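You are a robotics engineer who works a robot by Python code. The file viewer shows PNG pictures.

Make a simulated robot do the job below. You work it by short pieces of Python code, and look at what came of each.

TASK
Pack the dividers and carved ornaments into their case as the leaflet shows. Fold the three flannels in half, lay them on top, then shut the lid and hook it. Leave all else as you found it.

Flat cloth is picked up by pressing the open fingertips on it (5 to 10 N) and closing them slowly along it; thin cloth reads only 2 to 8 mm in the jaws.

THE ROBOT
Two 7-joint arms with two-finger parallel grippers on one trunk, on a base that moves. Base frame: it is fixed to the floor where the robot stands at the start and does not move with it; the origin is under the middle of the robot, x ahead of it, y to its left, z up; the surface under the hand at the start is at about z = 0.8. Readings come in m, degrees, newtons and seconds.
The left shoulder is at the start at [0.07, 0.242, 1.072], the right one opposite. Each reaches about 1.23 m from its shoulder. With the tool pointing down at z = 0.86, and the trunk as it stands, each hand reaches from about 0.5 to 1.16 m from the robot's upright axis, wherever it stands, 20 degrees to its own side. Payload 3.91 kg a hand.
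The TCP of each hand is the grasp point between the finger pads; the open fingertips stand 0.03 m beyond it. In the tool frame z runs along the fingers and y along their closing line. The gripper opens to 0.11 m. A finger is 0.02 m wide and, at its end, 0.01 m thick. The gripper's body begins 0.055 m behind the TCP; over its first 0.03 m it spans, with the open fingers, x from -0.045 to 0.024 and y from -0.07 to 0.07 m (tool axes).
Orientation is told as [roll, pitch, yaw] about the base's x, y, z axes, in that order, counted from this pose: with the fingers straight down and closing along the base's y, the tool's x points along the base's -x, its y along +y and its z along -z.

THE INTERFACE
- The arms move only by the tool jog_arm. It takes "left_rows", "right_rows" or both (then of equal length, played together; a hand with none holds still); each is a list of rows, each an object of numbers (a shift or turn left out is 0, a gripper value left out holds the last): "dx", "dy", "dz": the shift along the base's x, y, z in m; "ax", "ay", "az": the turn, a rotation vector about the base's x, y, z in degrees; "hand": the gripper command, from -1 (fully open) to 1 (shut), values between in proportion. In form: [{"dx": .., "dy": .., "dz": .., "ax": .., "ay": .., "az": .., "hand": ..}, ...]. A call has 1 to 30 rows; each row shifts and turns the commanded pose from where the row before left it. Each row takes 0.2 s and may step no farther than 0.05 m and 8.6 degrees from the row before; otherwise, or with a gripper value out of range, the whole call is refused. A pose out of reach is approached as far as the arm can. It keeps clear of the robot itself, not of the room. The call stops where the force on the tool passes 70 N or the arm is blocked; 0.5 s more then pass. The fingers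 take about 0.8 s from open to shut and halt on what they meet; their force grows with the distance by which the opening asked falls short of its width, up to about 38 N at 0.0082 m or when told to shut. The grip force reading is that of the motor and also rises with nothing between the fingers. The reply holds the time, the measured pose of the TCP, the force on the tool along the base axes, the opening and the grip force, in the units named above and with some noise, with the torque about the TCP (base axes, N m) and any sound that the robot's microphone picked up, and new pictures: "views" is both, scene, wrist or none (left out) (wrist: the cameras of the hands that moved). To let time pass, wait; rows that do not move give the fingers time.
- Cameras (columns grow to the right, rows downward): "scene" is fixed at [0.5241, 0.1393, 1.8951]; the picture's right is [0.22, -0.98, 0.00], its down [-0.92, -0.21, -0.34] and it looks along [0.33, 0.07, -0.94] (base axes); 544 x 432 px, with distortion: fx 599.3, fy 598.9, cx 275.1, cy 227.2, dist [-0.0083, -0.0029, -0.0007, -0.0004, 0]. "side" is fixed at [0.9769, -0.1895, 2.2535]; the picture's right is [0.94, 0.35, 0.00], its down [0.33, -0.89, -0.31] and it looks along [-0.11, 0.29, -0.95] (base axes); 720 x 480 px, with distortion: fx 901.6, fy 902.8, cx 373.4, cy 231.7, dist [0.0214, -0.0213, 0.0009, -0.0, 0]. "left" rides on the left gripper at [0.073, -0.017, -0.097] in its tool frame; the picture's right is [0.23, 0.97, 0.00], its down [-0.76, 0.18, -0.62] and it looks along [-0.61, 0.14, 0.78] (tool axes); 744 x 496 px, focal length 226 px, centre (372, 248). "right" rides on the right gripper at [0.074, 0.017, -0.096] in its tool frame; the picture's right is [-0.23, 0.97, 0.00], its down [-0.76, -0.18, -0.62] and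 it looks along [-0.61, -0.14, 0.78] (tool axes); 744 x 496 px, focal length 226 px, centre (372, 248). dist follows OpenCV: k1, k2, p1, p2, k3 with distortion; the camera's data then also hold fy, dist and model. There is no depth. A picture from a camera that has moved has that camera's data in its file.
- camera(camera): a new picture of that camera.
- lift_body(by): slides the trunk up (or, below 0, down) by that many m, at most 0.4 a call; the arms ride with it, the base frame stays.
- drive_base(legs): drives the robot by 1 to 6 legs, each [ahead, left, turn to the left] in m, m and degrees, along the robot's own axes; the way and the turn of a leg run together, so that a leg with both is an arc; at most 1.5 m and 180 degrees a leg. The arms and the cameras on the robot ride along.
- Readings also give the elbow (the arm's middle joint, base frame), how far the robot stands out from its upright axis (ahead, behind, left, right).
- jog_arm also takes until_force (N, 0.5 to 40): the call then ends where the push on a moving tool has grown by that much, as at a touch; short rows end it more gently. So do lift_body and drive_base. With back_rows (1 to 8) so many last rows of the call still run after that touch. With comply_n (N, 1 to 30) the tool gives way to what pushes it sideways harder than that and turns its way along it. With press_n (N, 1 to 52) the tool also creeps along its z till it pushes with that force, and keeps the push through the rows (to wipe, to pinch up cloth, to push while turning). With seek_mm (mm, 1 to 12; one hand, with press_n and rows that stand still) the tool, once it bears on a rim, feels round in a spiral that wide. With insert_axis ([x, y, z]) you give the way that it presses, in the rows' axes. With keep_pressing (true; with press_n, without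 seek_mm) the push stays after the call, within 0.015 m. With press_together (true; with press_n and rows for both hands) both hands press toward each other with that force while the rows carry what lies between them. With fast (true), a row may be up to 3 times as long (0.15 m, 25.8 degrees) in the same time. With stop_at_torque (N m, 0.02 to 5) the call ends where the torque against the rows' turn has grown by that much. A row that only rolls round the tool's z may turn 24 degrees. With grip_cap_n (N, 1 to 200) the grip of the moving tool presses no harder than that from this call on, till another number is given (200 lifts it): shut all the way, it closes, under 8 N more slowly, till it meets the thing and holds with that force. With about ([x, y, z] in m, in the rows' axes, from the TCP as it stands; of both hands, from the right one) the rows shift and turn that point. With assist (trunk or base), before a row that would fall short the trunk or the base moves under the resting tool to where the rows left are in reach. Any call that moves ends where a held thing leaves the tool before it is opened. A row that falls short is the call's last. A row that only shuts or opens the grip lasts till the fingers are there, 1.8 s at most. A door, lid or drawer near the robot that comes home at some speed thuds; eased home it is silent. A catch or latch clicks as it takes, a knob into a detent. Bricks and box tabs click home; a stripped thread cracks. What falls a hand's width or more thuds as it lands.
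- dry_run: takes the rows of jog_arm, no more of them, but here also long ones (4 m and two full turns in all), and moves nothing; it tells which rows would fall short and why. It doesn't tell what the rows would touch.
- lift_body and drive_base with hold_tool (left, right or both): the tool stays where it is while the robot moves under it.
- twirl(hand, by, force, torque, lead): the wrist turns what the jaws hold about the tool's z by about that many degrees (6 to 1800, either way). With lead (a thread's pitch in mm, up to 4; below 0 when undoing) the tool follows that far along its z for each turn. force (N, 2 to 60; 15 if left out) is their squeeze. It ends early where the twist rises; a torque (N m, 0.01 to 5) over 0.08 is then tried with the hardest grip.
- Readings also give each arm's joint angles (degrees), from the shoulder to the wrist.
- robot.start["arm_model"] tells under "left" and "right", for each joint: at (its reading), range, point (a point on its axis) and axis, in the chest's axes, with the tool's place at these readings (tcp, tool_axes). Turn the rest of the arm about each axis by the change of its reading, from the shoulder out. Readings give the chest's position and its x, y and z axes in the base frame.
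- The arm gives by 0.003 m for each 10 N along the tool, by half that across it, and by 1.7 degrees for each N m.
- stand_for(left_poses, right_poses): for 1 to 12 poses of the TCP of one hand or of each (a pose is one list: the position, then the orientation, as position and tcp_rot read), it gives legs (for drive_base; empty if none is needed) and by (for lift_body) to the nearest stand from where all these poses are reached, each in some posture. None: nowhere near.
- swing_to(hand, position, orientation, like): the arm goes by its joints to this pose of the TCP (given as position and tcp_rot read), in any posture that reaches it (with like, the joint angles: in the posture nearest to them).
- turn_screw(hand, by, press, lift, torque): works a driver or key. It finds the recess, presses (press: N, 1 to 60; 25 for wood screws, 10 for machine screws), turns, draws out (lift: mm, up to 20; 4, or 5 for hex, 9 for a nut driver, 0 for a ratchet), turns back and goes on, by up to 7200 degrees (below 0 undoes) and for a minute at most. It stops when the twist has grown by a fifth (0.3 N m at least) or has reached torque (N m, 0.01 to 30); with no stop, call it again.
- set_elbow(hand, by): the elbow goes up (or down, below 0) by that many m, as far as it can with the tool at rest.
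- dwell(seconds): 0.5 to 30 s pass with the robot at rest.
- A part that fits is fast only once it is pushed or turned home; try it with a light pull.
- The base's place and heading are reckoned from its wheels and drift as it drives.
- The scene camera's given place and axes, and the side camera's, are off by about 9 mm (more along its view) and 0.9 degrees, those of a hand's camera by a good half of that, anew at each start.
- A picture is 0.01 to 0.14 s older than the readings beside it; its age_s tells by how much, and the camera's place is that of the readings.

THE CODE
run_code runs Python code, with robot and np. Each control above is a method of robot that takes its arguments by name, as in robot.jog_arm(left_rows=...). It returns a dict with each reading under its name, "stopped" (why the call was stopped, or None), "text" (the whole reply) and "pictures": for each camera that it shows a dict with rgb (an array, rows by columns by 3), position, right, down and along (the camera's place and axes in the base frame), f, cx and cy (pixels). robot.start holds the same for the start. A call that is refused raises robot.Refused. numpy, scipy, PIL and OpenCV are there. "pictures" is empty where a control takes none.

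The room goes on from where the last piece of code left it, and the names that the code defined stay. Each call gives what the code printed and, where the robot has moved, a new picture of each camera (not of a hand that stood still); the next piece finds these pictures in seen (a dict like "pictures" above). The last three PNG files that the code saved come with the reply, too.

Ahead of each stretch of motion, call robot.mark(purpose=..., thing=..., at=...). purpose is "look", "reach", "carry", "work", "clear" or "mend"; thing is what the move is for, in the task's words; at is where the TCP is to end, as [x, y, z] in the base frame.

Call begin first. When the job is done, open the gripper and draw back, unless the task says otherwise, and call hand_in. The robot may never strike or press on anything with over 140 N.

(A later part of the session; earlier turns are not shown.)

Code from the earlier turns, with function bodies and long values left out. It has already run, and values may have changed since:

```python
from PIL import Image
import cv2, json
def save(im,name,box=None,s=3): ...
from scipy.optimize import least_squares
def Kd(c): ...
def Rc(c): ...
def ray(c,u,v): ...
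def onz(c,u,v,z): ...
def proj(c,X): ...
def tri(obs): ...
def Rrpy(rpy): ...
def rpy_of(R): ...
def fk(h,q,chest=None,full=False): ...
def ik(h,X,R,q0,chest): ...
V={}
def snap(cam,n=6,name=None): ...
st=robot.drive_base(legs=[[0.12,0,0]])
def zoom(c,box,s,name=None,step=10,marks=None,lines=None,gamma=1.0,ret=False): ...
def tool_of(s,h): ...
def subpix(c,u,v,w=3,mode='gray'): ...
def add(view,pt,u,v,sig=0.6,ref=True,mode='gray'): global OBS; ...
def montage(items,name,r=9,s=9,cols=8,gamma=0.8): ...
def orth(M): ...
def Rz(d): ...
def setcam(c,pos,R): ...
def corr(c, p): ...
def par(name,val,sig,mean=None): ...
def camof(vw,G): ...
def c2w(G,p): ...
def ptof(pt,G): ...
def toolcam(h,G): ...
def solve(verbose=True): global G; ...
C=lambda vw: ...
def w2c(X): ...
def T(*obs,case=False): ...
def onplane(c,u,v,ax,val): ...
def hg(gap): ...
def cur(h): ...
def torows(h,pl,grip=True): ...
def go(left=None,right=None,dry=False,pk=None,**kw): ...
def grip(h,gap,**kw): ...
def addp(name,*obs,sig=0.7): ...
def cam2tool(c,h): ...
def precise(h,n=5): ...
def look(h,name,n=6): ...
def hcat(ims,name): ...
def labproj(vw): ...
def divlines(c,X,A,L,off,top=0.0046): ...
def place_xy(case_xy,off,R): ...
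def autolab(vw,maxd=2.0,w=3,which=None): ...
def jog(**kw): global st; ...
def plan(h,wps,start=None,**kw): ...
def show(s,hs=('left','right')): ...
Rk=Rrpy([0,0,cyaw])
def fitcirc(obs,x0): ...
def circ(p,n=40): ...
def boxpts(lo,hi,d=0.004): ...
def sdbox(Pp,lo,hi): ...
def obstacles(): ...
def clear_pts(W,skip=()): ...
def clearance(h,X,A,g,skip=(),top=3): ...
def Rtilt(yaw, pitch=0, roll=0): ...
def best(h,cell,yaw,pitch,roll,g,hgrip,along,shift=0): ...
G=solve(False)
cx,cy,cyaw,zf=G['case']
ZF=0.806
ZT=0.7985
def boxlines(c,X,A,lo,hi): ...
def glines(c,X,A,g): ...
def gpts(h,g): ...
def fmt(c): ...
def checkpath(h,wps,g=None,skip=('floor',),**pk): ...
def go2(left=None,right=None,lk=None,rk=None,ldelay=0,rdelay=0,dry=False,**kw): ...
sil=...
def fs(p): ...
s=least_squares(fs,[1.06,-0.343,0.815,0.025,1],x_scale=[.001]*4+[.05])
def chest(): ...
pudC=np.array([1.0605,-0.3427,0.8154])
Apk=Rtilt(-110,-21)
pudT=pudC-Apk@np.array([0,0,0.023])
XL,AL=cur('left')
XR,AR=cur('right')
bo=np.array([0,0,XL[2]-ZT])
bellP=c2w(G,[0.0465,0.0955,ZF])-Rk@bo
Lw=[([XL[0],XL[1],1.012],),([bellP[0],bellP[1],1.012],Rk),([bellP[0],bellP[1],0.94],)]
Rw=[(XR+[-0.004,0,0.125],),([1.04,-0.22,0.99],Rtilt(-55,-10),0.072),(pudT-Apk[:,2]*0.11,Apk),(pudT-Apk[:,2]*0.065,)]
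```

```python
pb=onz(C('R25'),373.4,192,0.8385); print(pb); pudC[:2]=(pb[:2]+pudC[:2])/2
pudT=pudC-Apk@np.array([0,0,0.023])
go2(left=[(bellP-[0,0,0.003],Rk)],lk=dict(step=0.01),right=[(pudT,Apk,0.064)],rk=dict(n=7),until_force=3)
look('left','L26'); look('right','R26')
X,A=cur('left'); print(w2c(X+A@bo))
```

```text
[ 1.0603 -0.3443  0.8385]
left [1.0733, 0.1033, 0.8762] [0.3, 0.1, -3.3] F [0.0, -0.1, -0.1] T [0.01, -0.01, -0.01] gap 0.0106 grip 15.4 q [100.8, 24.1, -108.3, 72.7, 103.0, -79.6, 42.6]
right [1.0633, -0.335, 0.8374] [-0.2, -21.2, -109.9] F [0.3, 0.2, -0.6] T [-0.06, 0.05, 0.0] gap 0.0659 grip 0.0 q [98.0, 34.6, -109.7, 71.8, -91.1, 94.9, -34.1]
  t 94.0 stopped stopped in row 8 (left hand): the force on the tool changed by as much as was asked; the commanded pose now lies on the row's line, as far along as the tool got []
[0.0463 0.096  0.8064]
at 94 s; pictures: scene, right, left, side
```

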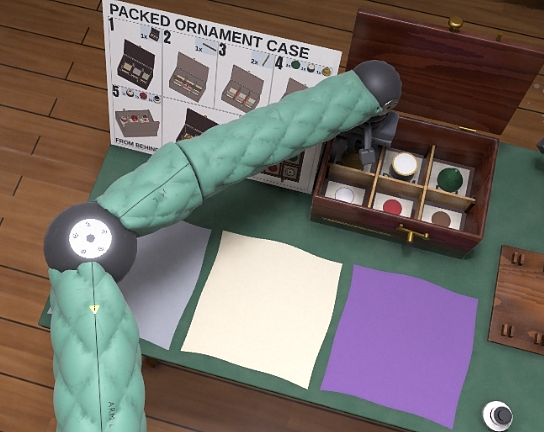

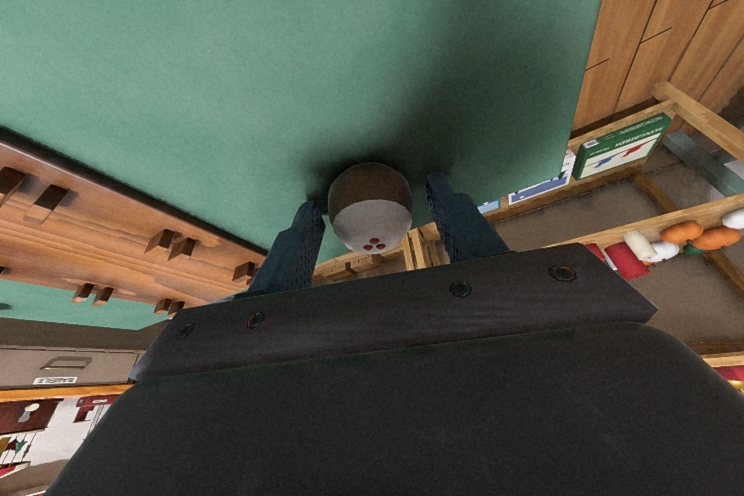

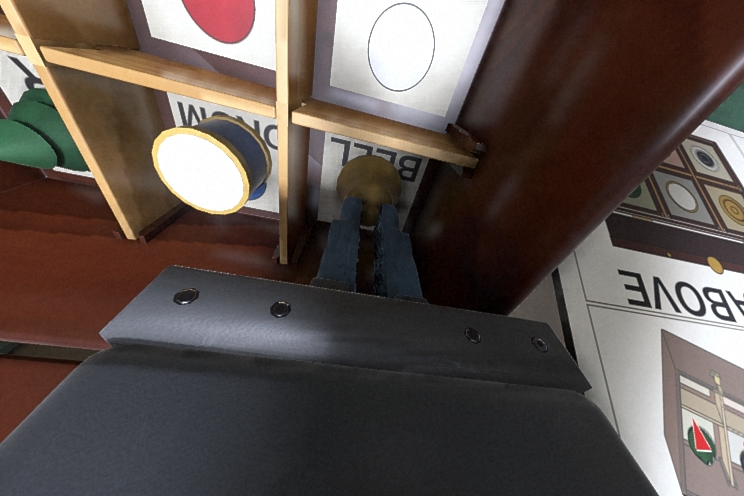

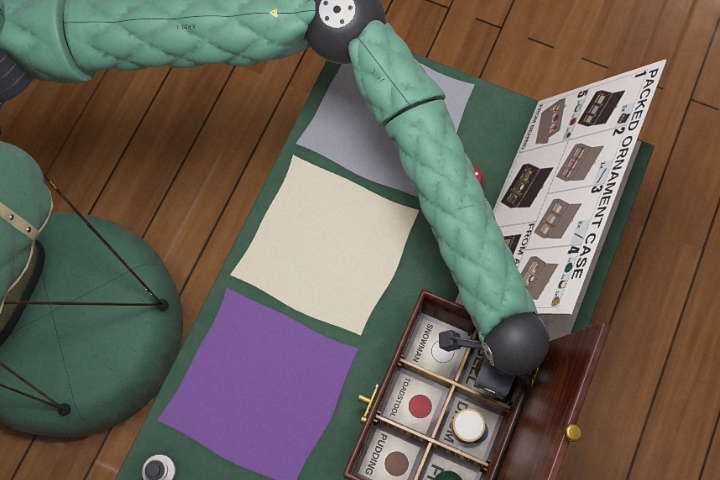

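```python
robot.mark(purpose='reach',thing='pudding (left hand lets go of the bell)',at=cur('right')[0].tolist())
jog(left_rows=[dict(hand=hg(0.026))],right_rows=[dict(hand=1)],grip_cap_n=16)
look('right','R27')
XL,AL=cur('left'); XR,AR=cur('right')
po=AR.T@(pudC-XR); po[1]=0; print(po)
d,c1,c2=best('right',(-0.048,-0.096),-137,-21,0,0.054,0.0169,po[2],po[0]); print(d,fmt(c1))
App=Rtilt(cyaw-137,-21); pudP=c2w(G,[-0.048+d[0]*.001,-0.096+d[1]*.001,ZF+0.0169])-App@po; print(pudP)
toad=np.array([0.9367,0.3978,0.842])
Lw=[(XL+[0,0,0.03],),([1.04,0.10,0.985],None,0.04),([0.95,0.30,0.985],None,0.072),([toad[0],toad[1],0.96],),([toad[0],toad[1],0.915],)]
Rw=[(XR+[0,0,0.155],),([pudP[0],pudP[1],0.995],App),([pudP[0],pudP[1],0.925],)]
print(checkpath('left',Lw),checkpath('right',Rw,0.05))
if 0.046<st['right_finger_gap']<0.053:
    robot.mark(purpose='carry',thing='pudding (left hand reaches for the toadstool)',at=pudP.tolist())
    go2(left=Lw,right=Rw,lk=dict(rad=0.035),rk=dict(rad=0.035,step=0.038))
    look('left','L28'); look('right','R28')
    hcat([zoom(V['L28'],(310,110,440,240),6,gamma=0.8,lines=[proj(C('L28'),circ([toad[0],toad[1],0.824,0.025]))],marks=proj(C('L28'),[toad]),ret=True),zoom(V['L24'],(500,205,615,300),6,gamma=0.8,lines=[proj(C('L24'),circ([toad[0],toad[1],0.824,0.025]))],ret=True)],'a.png')
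    zoom(V['R28'],(200,0,560,300),4,'b.png',gamma=0.6,marks=labproj('R28'))
```

```text
left [1.0732, 0.1035, 0.8758] [-0.1, 0.0, -3.3] F [-0.2, 0.0, 0.2] T [-0.01, -0.02, 0.0] gap 0.0256 grip 0.1 q [100.7, 24.3, -108.1, 72.8, 103.1, -79.4, 42.5]
right [1.0632, -0.3349, 0.8374] [-0.3, -21.4, -109.9] F [-0.1, 0.1, -0.1] T [-0.02, 0.01, 0.01] gap 0.0483 grip 14.7 q [98.0, 34.5, -109.8, 71.7, -91.1, 95.0, -34.2]
  t 96.0 stopped None []
[-0.0013  0.      0.0239]
[-5.8 -5.8] [(3.6, 'body', 'wR'), (3.6, 'fing', 'dL'), (3.7, 'fing', 'd2')]
[ 0.9702 -0.082   0.8447]
[(8.6, 'body', 'leaf', 0), (10.5, 'body', 'leaf', 1), (26.3, 'fing', 'wL', 2)] [(6.8, 'fing', 'wF', 11), (6.8, 'fing', 'wF', 12), (12.1, 'cam', 'lid', 6)]
left [0.9369, 0.3978, 0.9151] [-0.2, -0.2, -3.3] F [-0.4, 0.0, 0.3] T [-0.02, -0.05, 0.0] gap 0.0717 grip 0.1 q [108.3, 55.8, -110.8, 96.0, 99.1, -82.8, 34.5]
right [0.9698, -0.0826, 0.9249] [0.1, -21.2, -140.2] F [0.1, 0.3, -0.7] T [-0.05, 0.02, 0.03] gap 0.0483 grip 14.6 q [105.3, 22.4, -110.0, 79.9, -68.9, 99.2, 13.7]
  t 99.9 stopped None []
at 100 s; pictures: scene, right, left, side, a.png, b.png
```

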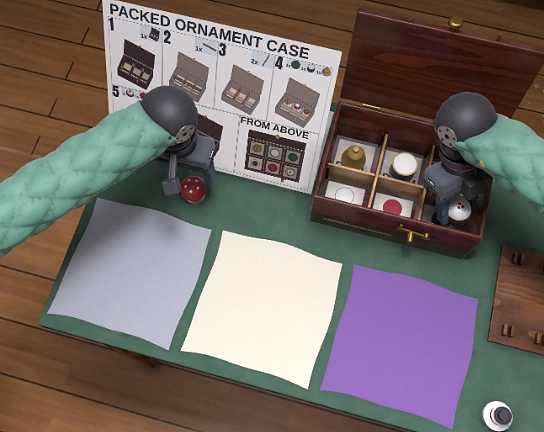

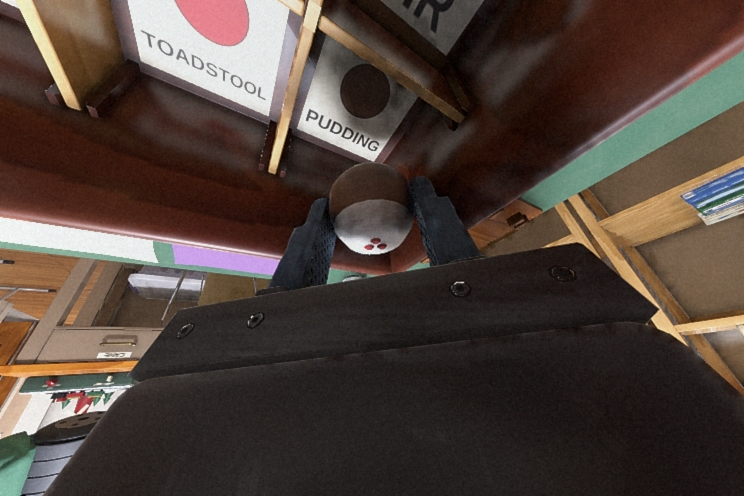

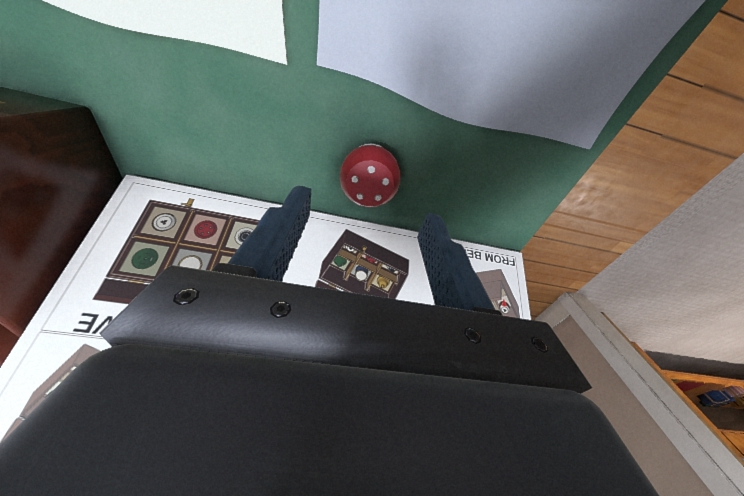

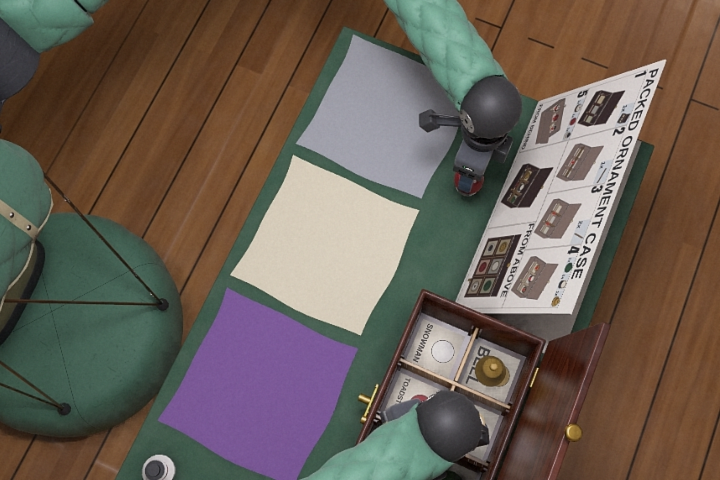

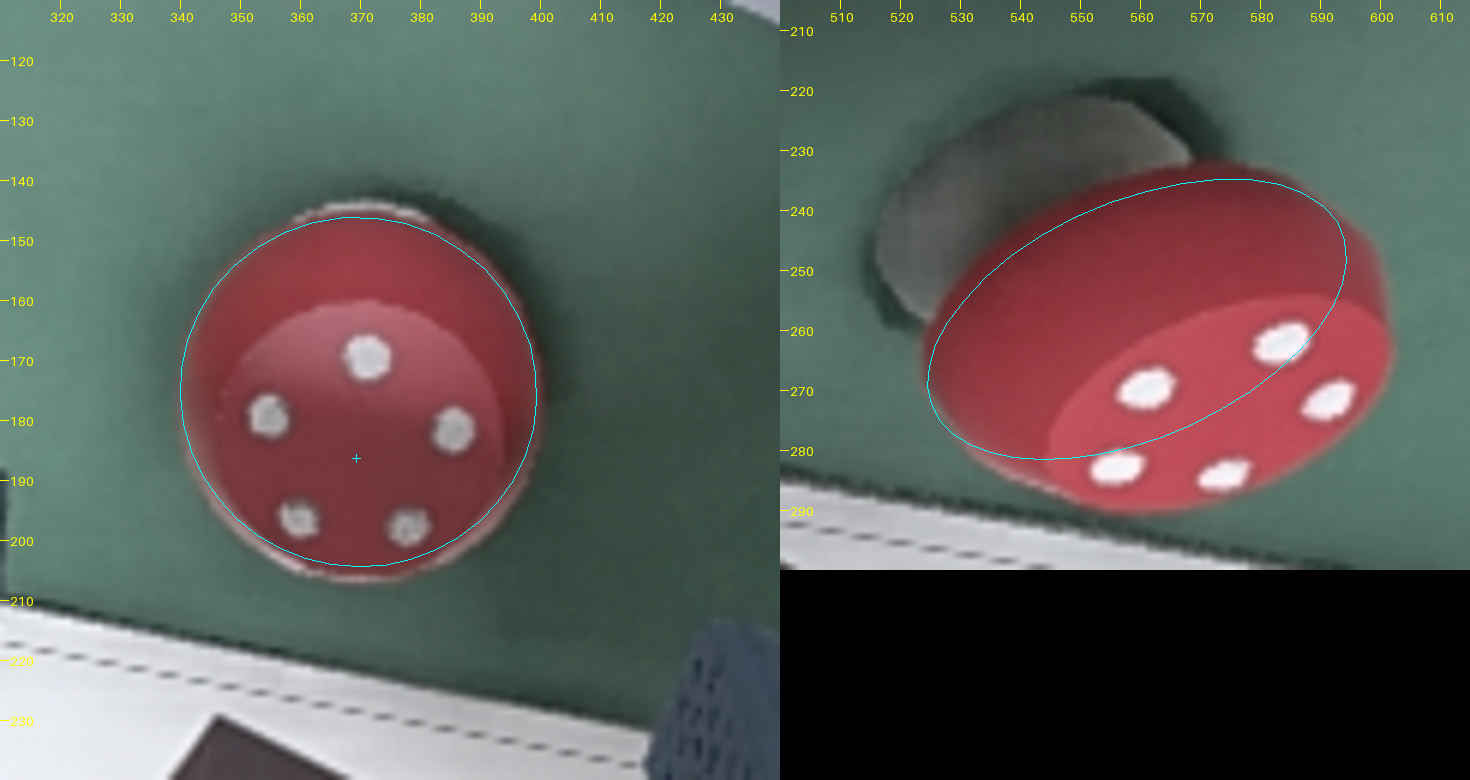

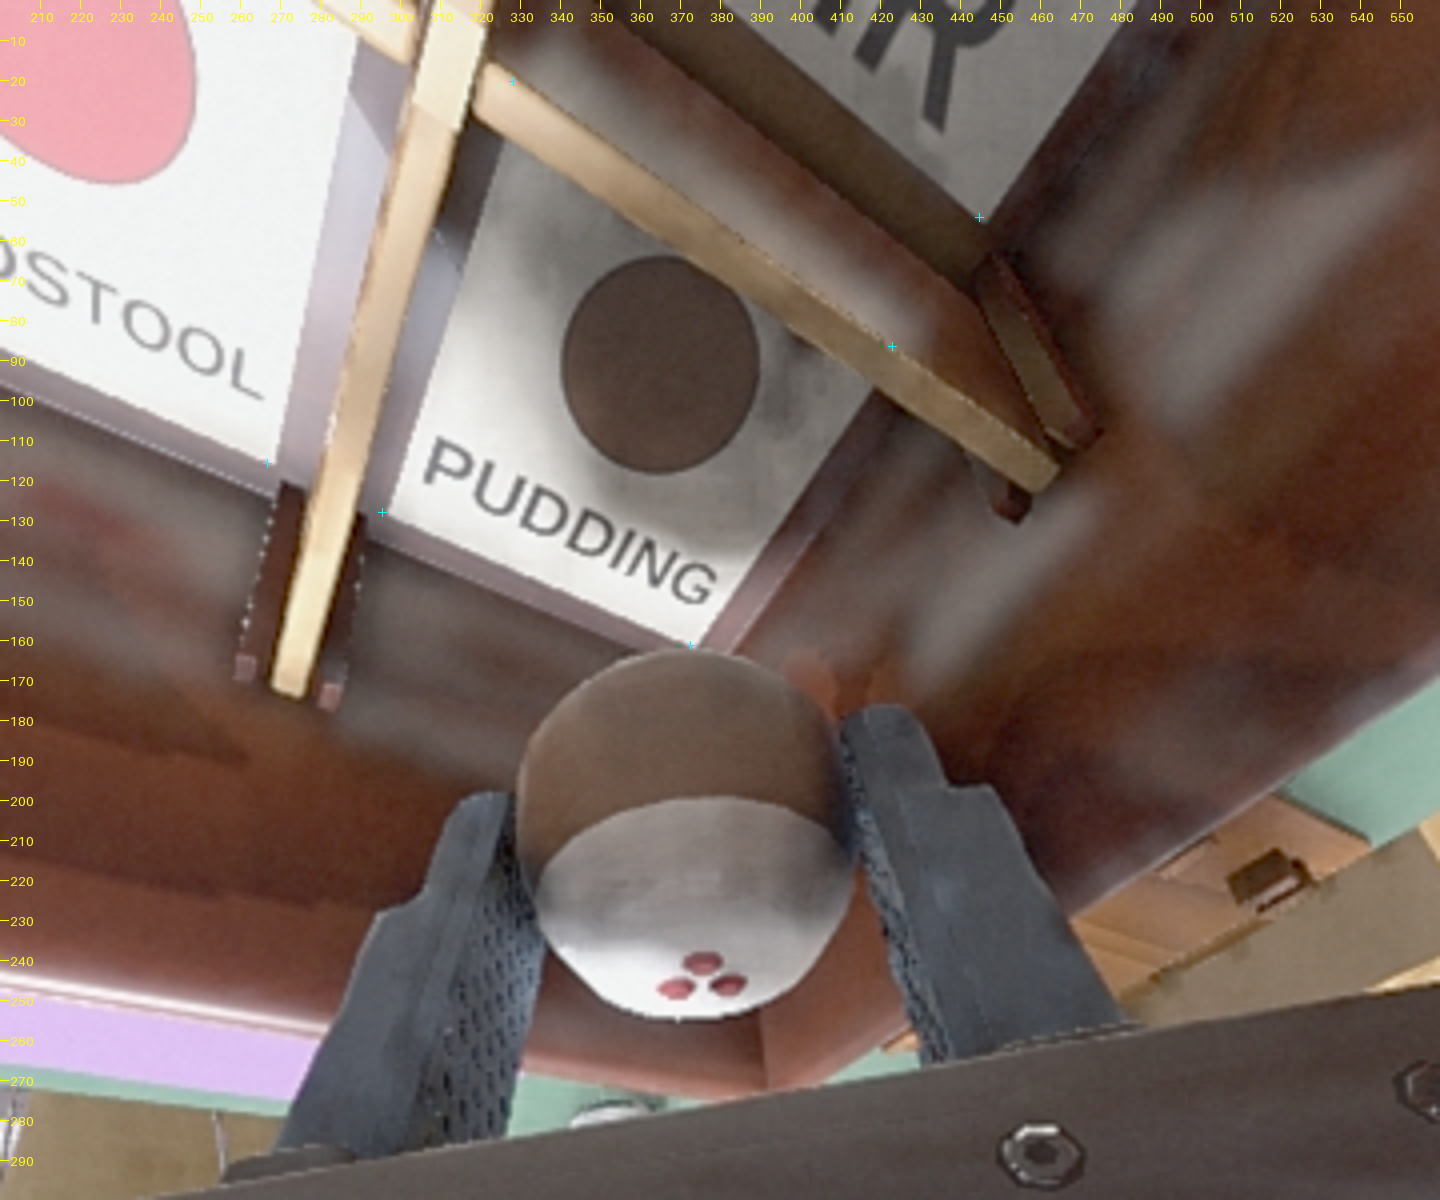

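```python
tb=onz(C('L28'),369.8,184.6,0.8415); print(tb); toad[:2]=(tb[:2]+toad[:2])/2
t=pudP+[0.0003,-0.0004,0]
go2(right=[([t[0],t[1],0.915],App),(t-[0,0,0.003],)],rk=dict(step=0.01,rad=0.003),left=[([toad[0],toad[1],0.8525],Rk,0.066)],lk=dict(n=7),until_force=3)
look('left','L29'); look('right','R29')
X,A=cur('right'); print(w2c(X+A@po),fmt(clearance('right',X,A,0.054,top=5)))
```

```text
[0.9354 0.3978 0.8415]
left [0.9366, 0.3977, 0.8526] [-0.4, -0.1, -2.8] F [-0.2, -0.2, 0.0] T [0.03, -0.03, 0.0] gap 0.0656 grip 0.0 q [104.4, 55.7, -112.2, 96.1, 96.8, -78.4, 35.4]
right [0.9704, -0.0825, 0.8455] [0.1, -21.2, -140.2] F [0.3, 0.2, -0.6] T [-0.03, 0.05, 0.01] gap 0.0483 grip 15.0 q [100.5, 22.0, -111.3, 79.6, -72.2, 95.1, 14.0]
  t 104.3 stopped stopped in row 10 (right hand): the force on the tool changed by as much as was asked; the commanded pose now lies on the row's line, as far along as the tool got []
[-0.0514 -0.1025  0.8233] [(1.1, 'fing', 'dL'), (3.1, 'body', 'wR'), (4.3, 'fing', 'd2'), (5.4, 'fing', 'wR'), (7.2, 'body', 'wF')]
at 104 s; pictures: scene, right, left, side
```

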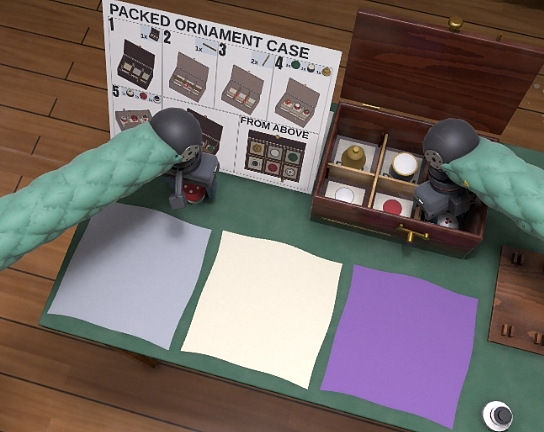

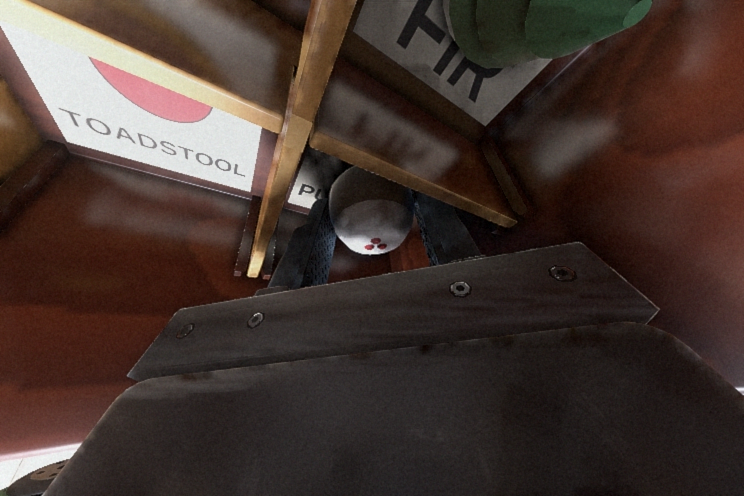

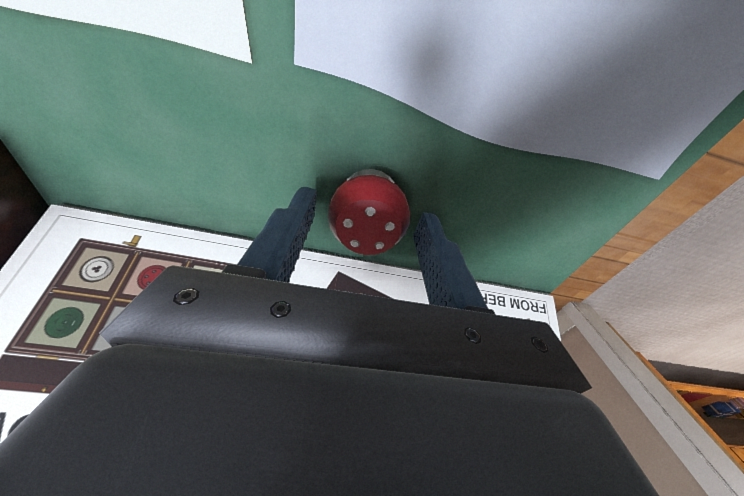

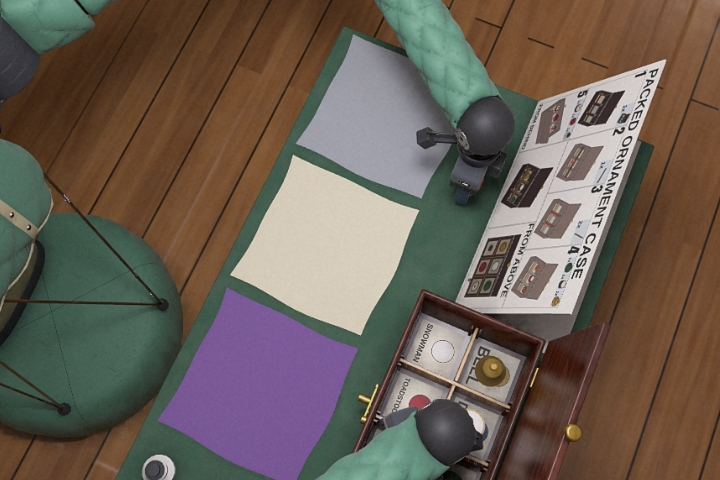

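```python
robot.mark(purpose='reach',thing='toadstool (right hand lets go of the pudding)',at=cur('left')[0].tolist())
jog(left_rows=[dict(hand=1)],right_rows=[dict(hand=hg(0.0535))],grip_cap_n=14)
look('left','L30')
XL,AL=cur('left'); XR,AR=cur('right')
to=AL.T@(np.array([toad[0],toad[1],ZT])-XL); to[1]=0; print(to)
toadP=c2w(G,[-0.047,0,ZF])-Rk@to; print(toadP)
snow=np.array([0.6410,-0.2226,0.8478]); As=Rtilt(cyaw-90)
Lw=[([XL[0]-0.005,XL[1],1.0],),([toadP[0],toadP[1],1.0],Rk),([toadP[0],toadP[1],0.93],)]
Rw=[(XR+[0,0,0.02],),(XR+[0.003,0.003,0.145],),([0.80,-0.17,0.99],Rtilt(-110,-8),0.046),([snow[0],snow[1],0.97],As),([snow[0],snow[1],0.92],)]
print(checkpath('left',Lw,0.05),checkpath('right',Rw,rad=0.03))
go2(left=Lw,right=Rw,lk=dict(rad=0.04,step=0.034),rk=dict(rad=0.03),dry=True)
if 0.046<st['left_finger_gap']<0.053:
    robot.mark(purpose='carry',thing='toadstool (right hand reaches for the snowman)',at=toadP.tolist())
    go2(left=Lw,right=Rw,lk=dict(rad=0.04,step=0.034),rk=dict(rad=0.03))
    look('left','L31'); look('right','R31')
    zoom(V['R31'],(310,110,440,240),7,'a.png',gamma=1.0,lines=[proj(C('R31'),circ([snow[0],snow[1],0.839,0.0147])),proj(C('R31'),circ([snow[0],snow[1],0.8478,0.0092]))])
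    zoom(V['R25'],(0,240,80,310),10,'b.png',gamma=1.0,lines=[proj(C('R25'),circ([snow[0],snow[1],0.839,0.0147]))])
```

```text
left [0.9367, 0.3975, 0.8529] [-0.4, -0.1, -2.8] F [-0.4, 0.0, 0.1] T [-0.01, -0.01, -0.01] gap 0.0486 grip 11.0 q [104.2, 55.6, -111.9, 96.0, 96.8, -78.5, 35.3]
right [0.9703, -0.0817, 0.8452] [0.1, -21.3, -140.2] F [0.1, 0.1, -0.2] T [-0.02, 0.02, 0.02] gap 0.0534 grip 0.1 q [100.4, 21.9, -111.3, 79.5, -72.2, 95.1, 14.0]
  t 106.6 stopped None []
[0.0008 0.     0.0545]
[0.9758 0.013  0.8605]
[(35.8, 'fing', 'wF', 14), (35.8, 'fing', 'wF', 15), (43.2, 'fing', 'table', 0)] [(5.8, 'fing', 'wF', 0), (6.5, 'fing', 'wF', 1), (7.4, 'fing', 'wF', 2)]
19 rows every row is in reach
left [0.976, 0.0151, 0.9298] [-0.1, -0.2, -3.3] F [-0.1, -0.1, -0.2] T [0.01, -0.01, -0.01] gap 0.0486 grip 11.1 q [105.3, 23.5, -106.5, 86.5, 104.2, -80.4, 56.5]
right [0.6408, -0.2215, 0.9208] [-0.1, 0.4, -92.9] F [0.0, -0.2, -0.3] T [0.03, 0.0, 0.0] gap 0.0474 grip 0.1 q [108.3, 60.6, -104.2, 138.1, -83.1, 84.2, -10.8]
  t 111.6 stopped None []
at 112 s; pictures: scene, right, left, side, a.png, b.png
```

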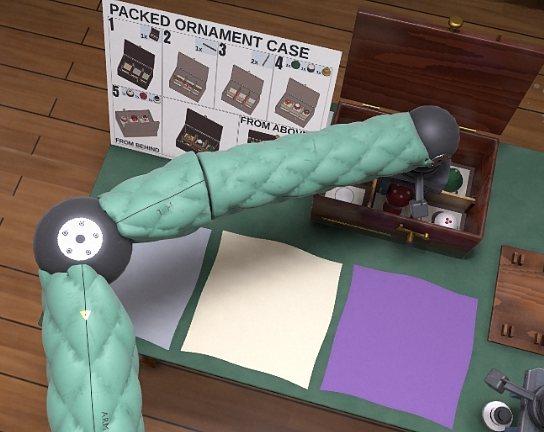

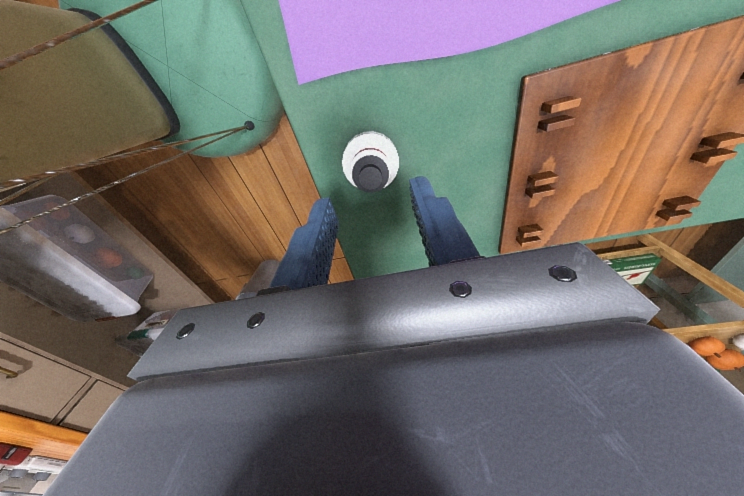

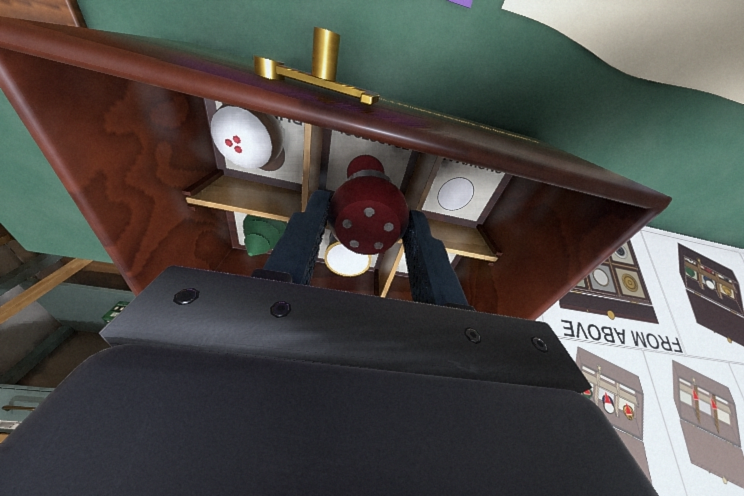

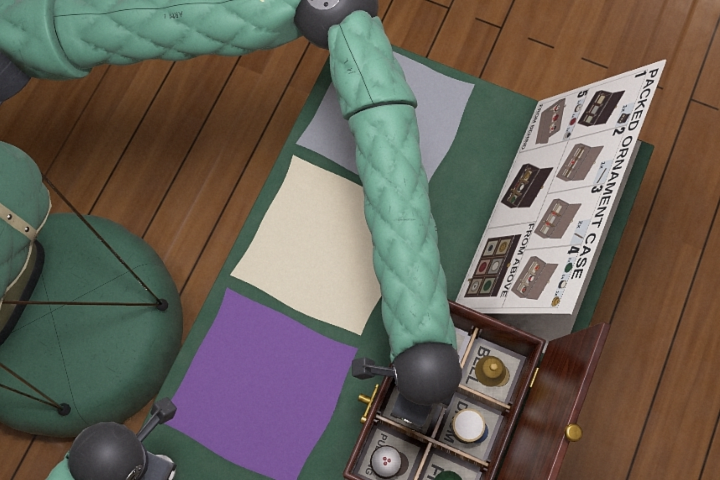

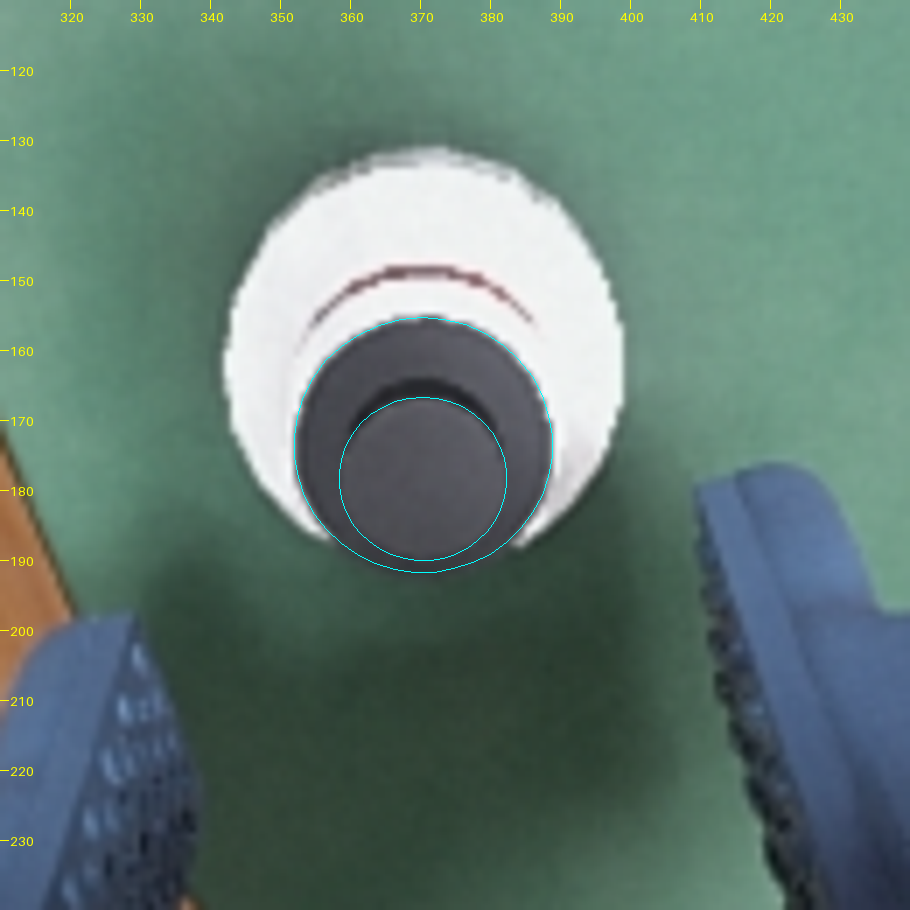

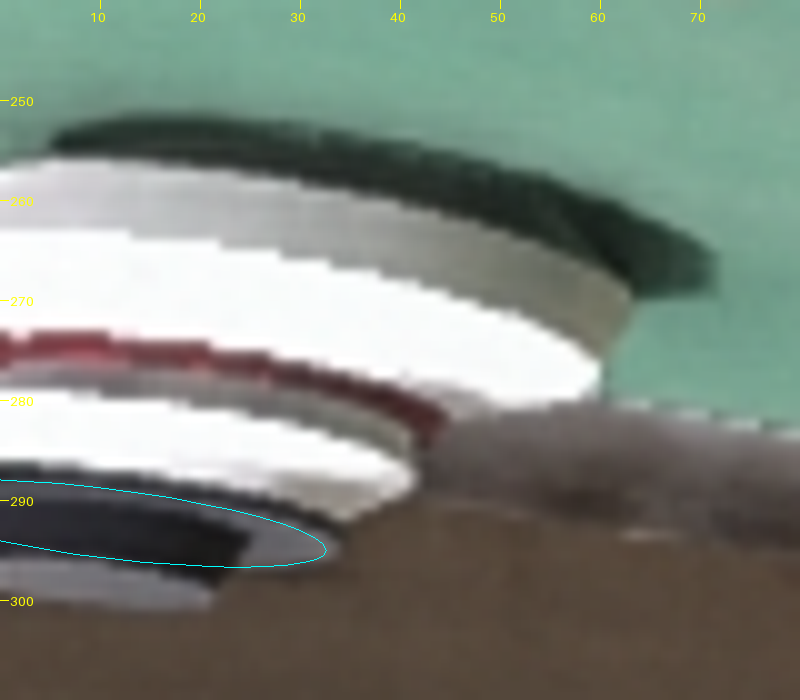

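```python
t=toadP+[0,-0.001,0]
go2(left=[([t[0],t[1],0.915],Rk),(t-[0,0,0.003],)],lk=dict(step=0.01,rad=0.003),right=[([snow[0],snow[1],0.8645],As,0.042)],rk=dict(n=6),until_force=3)
look('left','L32'); look('right','R32')
X,A=cur('left'); print(w2c(X+A@to),fmt(clearance('left',X,A,0.056,top=5)))
```

```text
left [0.9755, 0.0123, 0.8608] [0.0, -0.2, -3.3] F [-0.2, -0.2, -0.3] T [0.02, -0.03, 0.0] gap 0.0486 grip 11.7 q [101.5, 23.0, -108.2, 86.6, 101.0, -76.7, 57.4]
right [0.6409, -0.2217, 0.8648] [-0.2, 0.2, -92.9] F [0.3, 0.3, 0.2] T [-0.04, 0.04, 0.01] gap 0.0413 grip 0.1 q [104.3, 60.0, -107.7, 138.2, -89.5, 81.1, -9.9]
  t 115.7 stopped stopped in row 9 (left hand): the force on the tool changed by as much as was asked; the commanded pose now lies on the row's line, as far along as the tool got []
[-0.047  -0.0005  0.8064] [(3.0, 'fing', 'd2'), (3.2, 'fing', 'd1'), (21.1, 'body', 'wF'), (24.8, 'fing', 'floor'), (29.5, 'fing', 'g-1-1')]
at 116 s; pictures: scene, right, left, side
```

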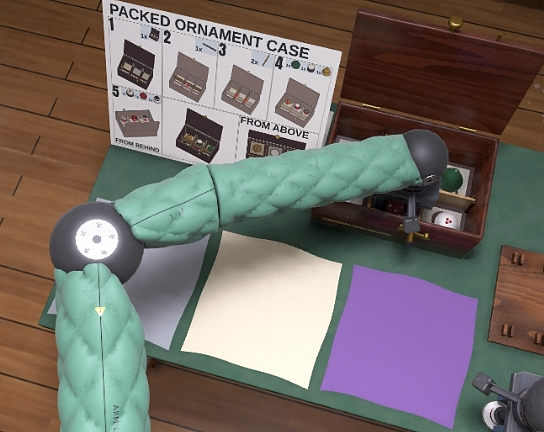

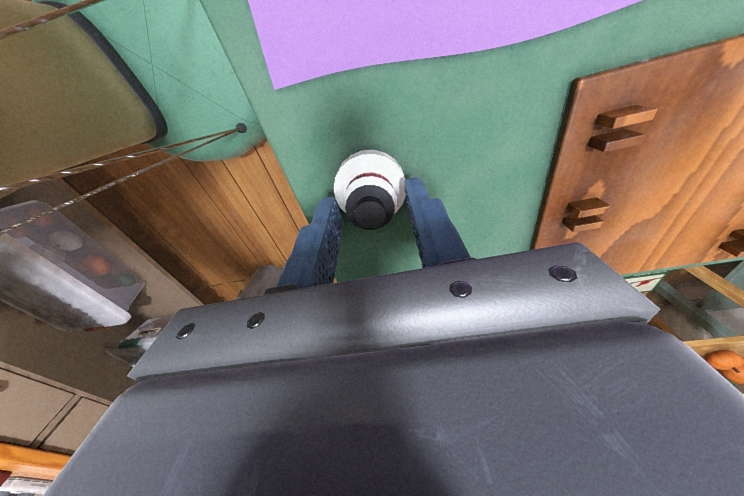

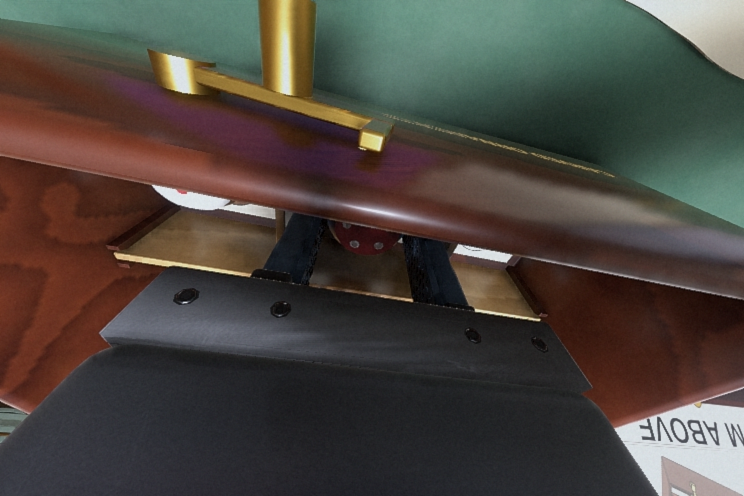

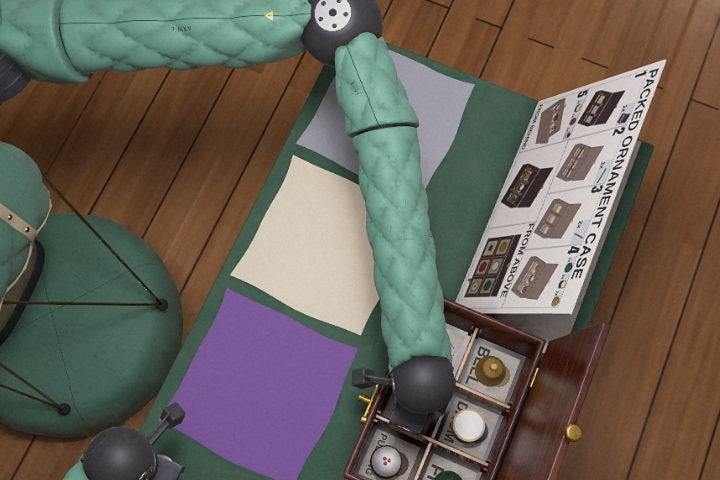

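```python
def ortho(c,z,x0,x1,y0,y1,res=0.001):
    xs=np.arange(x1,x0,-res); ys=np.arange(y1,y0,-res)   # up=+x, left=+y
    Y,Xg=np.meshgrid(ys,xs); p=proj(c,np.c_[Xg.ravel(),Y.ravel(),np.full(Xg.size,z)]).reshape(*Xg.shape,2).astype(np.float32)-0.5
    return cv2.remap(c['rgb'],p[...,0],p[...,1],cv2.INTER_LINEAR),xs,ys
im,xs,ys=ortho(C('D0'),0.7995,0.56,0.93,-0.22,0.63)
im2,_,_=ortho(C('S15'),0.7995,0.56,0.93,-0.22,0.63)
from scipy import ndimage
def masks(im):
    f=im.astype(float); r,g,b=f[...,0],f[...,1],f[...,2]
    return ((r/(g+1)>0.85)&(b/(g+1)>0.8)&(g>70))
FL={}
for nm,img in(('D',im),('S',im2)):
    m=ndimage.binary_opening(masks(img),iterations=2); lab,n=ndimage.label(m)
    for k,(px,py) in dict(purple=(0.73,-0.05),cream=(0.75,0.21),grey=(0.75,0.46)).items():
        mm=lab==lab[np.argmin(abs(xs-px)),np.argmin(abs(ys-py))]; ii,jj=np.where(mm); FL[nm,k]=np.c_[xs[ii],ys[jj]]
        print(nm,k,'area',mm.sum()*1e-6,'centre',FL[nm,k].mean(0))
PIN={}
for k in('purple','cream','grey'):
    cs={n:G['p_'+k[0]+n] for n in('FL','FR','NL','NR')}
    ml=(cs['FL']+cs['NL'])/2; mr=(cs['FR']+cs['NR'])/2; v=(ml-mr)/np.linalg.norm(ml-mr); uu=np.array([v[1],-v[0]]); c0=(ml+mr)/2
    print(k,cs,'yaw',np.degrees(np.arctan2(uu[1],uu[0])),'size',np.linalg.norm(ml-mr),np.linalg.norm(cs['FL']-cs['NL']))
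    Pq=FL['S',k] if k!='grey' else FL['D',k]; a=(Pq-c0)@uu; b=(Pq-c0)@v
    for s_ in(-0.105,-0.09,-0.045,0,0.045,0.09,0.105):
        q=a[abs(b-s_)<0.003]; print('   at',s_,'near %.4f far %.4f mid %.4f'%(q.min(),q.max(),(q.min()+q.max())/2))
    q=b[abs(a)<0.01]; print('   ends',q.min(),q.max())
    PIN[k]=dict(c=c0,u=uu,v=v,a=a,b=b)
Image.fromarray(np.vstack([im,im2])).resize((1275,1110)).save('a.png')
```

```text
D purple area 0.05853 centre [ 0.7356 -0.0461]
D cream area 0.058538 centre [0.7495 0.2126]
D grey area 0.058031 centre [0.7631 0.4719]
S purple area 0.05889 centre [ 0.7354 -0.0464]
S cream area 0.058314 centre [0.7489 0.2127]
S grey area 0.057343 centre [0.7615 0.4713]
purple {'FL': array([0.8608, 0.0653]), 'FR': array([ 0.8437, -0.172 ]), 'NL': array([0.6203, 0.0848]), 'NR': array([ 0.6036, -0.1527])} yaw -4.067070779045969 size 0.23798934442493766 0.24131181722198233
   at -0.105 near -0.1211 far 0.1208 mid -0.0001
   at -0.09 near -0.1191 far 0.1207 mid 0.0008
   at -0.045 near -0.1161 far 0.1255 mid 0.0047
   at 0 near -0.1175 far 0.1294 mid 0.0060
   at 0.045 near -0.1164 far 0.1261 mid 0.0049
   at 0.09 near -0.1179 far 0.1230 mid 0.0025
   at 0.105 near -0.1200 far 0.1219 mid 0.0010
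   ends -0.12739522347701926 0.12026393718609839
cream {'FL': array([0.8743, 0.3248]), 'FR': array([0.8571, 0.0869]), 'NL': array([0.6338, 0.3447]), 'NR': array([0.6164, 0.1065])} yaw -4.146618674598897 size 0.23869900566356167 0.24132603509731904
   at -0.105 near -0.1202 far 0.1207 mid 0.0003
   at -0.09 near -0.1183 far 0.1206 mid 0.0011
   at -0.045 near -0.1157 far 0.1252 mid 0.0048
   at 0 near -0.1168 far 0.1297 mid 0.0065
   at 0.045 near -0.1151 far 0.1259 mid 0.0054
   at 0.09 near -0.1174 far 0.1223 mid 0.0025
   at 0.105 near -0.1195 far 0.1221 mid 0.0013
   ends -0.1275477903792079 0.1189502504897273
grey {'FL': array([0.8882, 0.5843]), 'FR': array([0.8707, 0.3462]), 'NL': array([0.6474, 0.604 ]), 'NR': array([0.63  , 0.3661])} yaw -4.193875029518874 size 0.23864368737239489 0.2416642077805765
   at -0.105 near -0.1196 far 0.1211 mid 0.0008
   at -0.09 near -0.1177 far 0.1210 mid 0.0017
   at -0.045 near -0.1142 far 0.1256 mid 0.0057
   at 0 near -0.1155 far 0.1295 mid 0.0070
   at 0.045 near -0.1145 far 0.1252 mid 0.0054
   at 0.09 near -0.1161 far 0.1218 mid 0.0029
   at 0.105 near -0.1192 far 0.1218 mid 0.0013
   ends -0.12726083189151094 0.1184461120087276
at 116 s; pictures: a.png
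```

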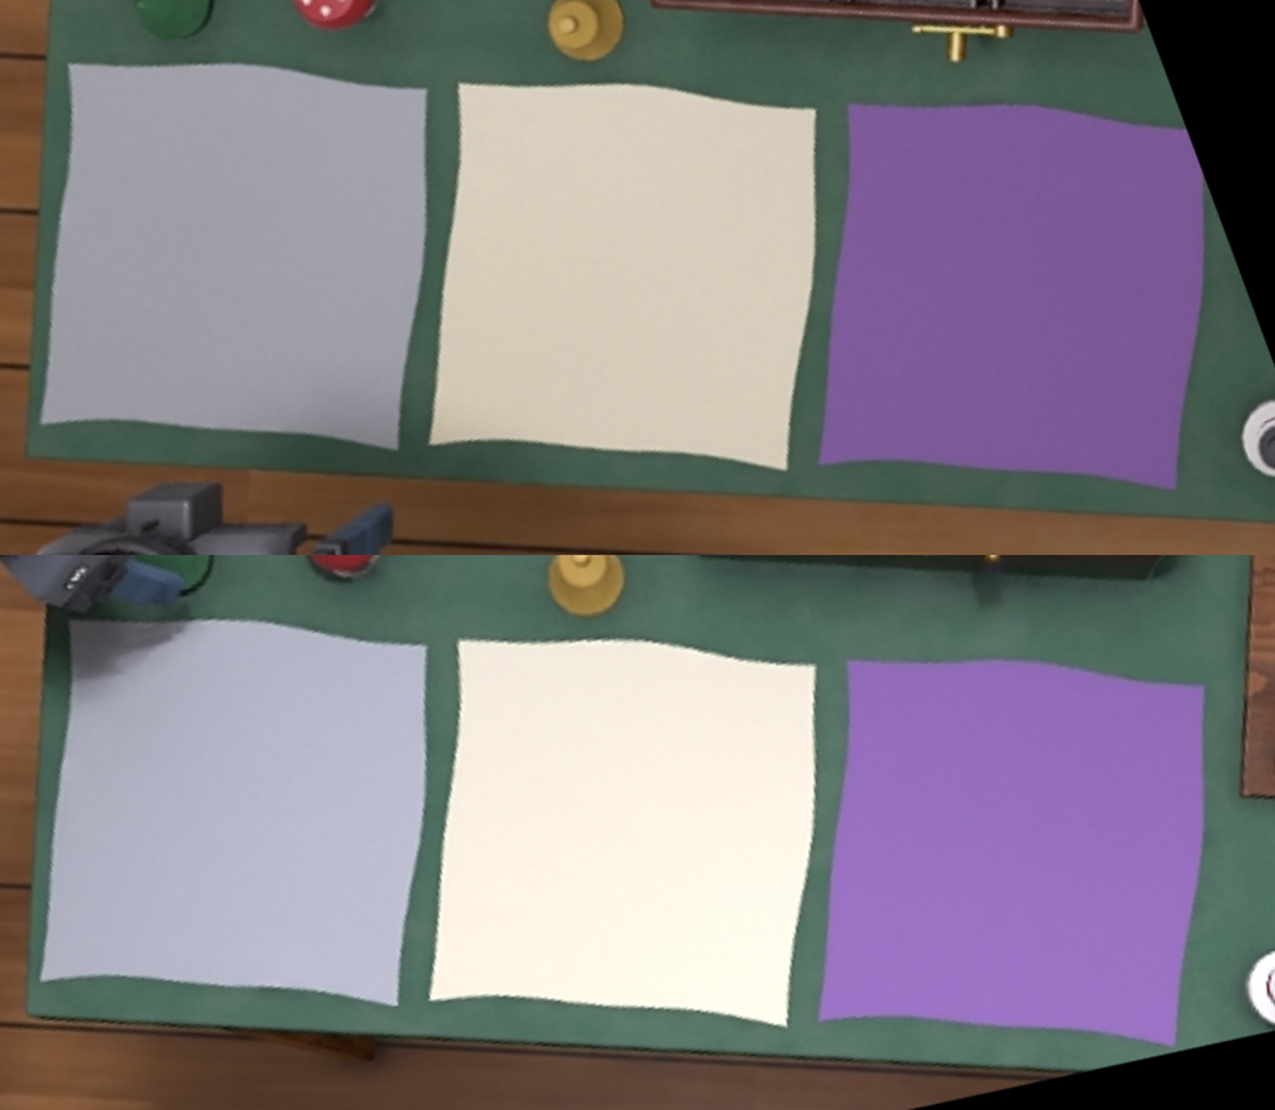

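```python
def pinchpts(k,half=0.095):
    p=PIN[k]; c=p['c']+0.002*p['u']-0.002*p['v']
    return np.r_[c+half*p['v'],0],np.r_[c-half*p['v'],0]
robot.mark(purpose='reach',thing='snowman (left hand lets go of the toadstool)',at=cur('right')[0].tolist())
jog(left_rows=[dict(hand=hg(0.056))],right_rows=[dict(hand=1)],grip_cap_n=14)
look('right','R33')
XL,AL=cur('left'); XR,AR=cur('right')
so=AR.T@(np.array([snow[0],snow[1],ZT])-XR); so[1]=0; print(so)
snowP=c2w(G,[-0.047,0.0955,ZF])-As@so; print(snowP)
pl,pr_=pinchpts('cream'); Afl=Rtilt(-94.1)
Lw=[(XL+[0,0,0.125],),(pl+[0.02,-0.03,0.985],Rtilt(-85),0.04),(pl+[0,0,0.92],Afl)]
Rw=[([XR[0]+0.01,XR[1]+0.01,1.015],),([snowP[0],snowP[1],1.015],As),([snowP[0],snowP[1],0.94],)]
print(checkpath('left',Lw,rad=0.035),checkpath('right',Rw,0.03,rad=0.045))
go2(left=Lw,right=Rw,lk=dict(rad=0.035),rk=dict(rad=0.045,step=0.034),dry=True)
if 0.024<st['right_finger_gap']<0.034:
    robot.mark(purpose='carry',thing='snowman (left hand reaches for the cream flannel)',at=snowP.tolist())
    go2(left=Lw,right=Rw,lk=dict(rad=0.035),rk=dict(rad=0.045,step=0.034))
    look('left','L34'); look('right','R34')
    hcat([zoom(V['R33'],(310,130,440,260),5,ret=True),zoom(V['R34'],(310,130,440,260),5,ret=True)],'a.png')
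```

```text
left [0.9753, 0.0123, 0.8602] [0.0, -0.1, -3.3] F [0.0, 0.1, 0.1] T [-0.02, 0.01, -0.01] gap 0.0557 grip 0.0 q [101.4, 22.9, -108.3, 86.6, 101.1, -76.7, 57.4]
right [0.6407, -0.2221, 0.8658] [-0.3, 0.0, -92.9] F [0.3, 0.6, 1.9] T [-0.04, -0.08, 0.02] gap 0.0294 grip 11.0 q [104.3, 60.0, -107.6, 138.2, -89.4, 81.3, -10.0]
  t 117.4 stopped None []
[-0.0011  0.      0.0674]
[0.9803 0.1095 0.8734]
[(5.2, 'fing', 'd2', 0), (34.3, 'fing', 'd2', 1), (36.5, 'fing', 'wF', 2)] [(20.0, 'fing', 'wF', 17), (20.6, 'fing', 'wF', 16), (47.5, 'fing', 'wF', 15)]
21 rows every row is in reach
left [0.7537, 0.3083, 0.9203] [0.0, -0.1, -94.0] F [0.1, -0.1, 0.0] T [0.01, 0.02, 0.0] gap 0.0406 grip 0.1 q [106.3, 63.7, -103.6, 123.6, 96.0, -86.8, -35.2]
right [0.9809, 0.1088, 0.94] [0.2, -0.3, -93.4] F [0.1, 0.3, -0.4] T [-0.03, 0.01, 0.01] gap 0.0291 grip 11.2 q [102.3, 12.6, -101.2, 77.9, -77.2, 84.2, -22.9]
  t 122.9 stopped None []
at 123 s; pictures: scene, right, left, side, a.png
```

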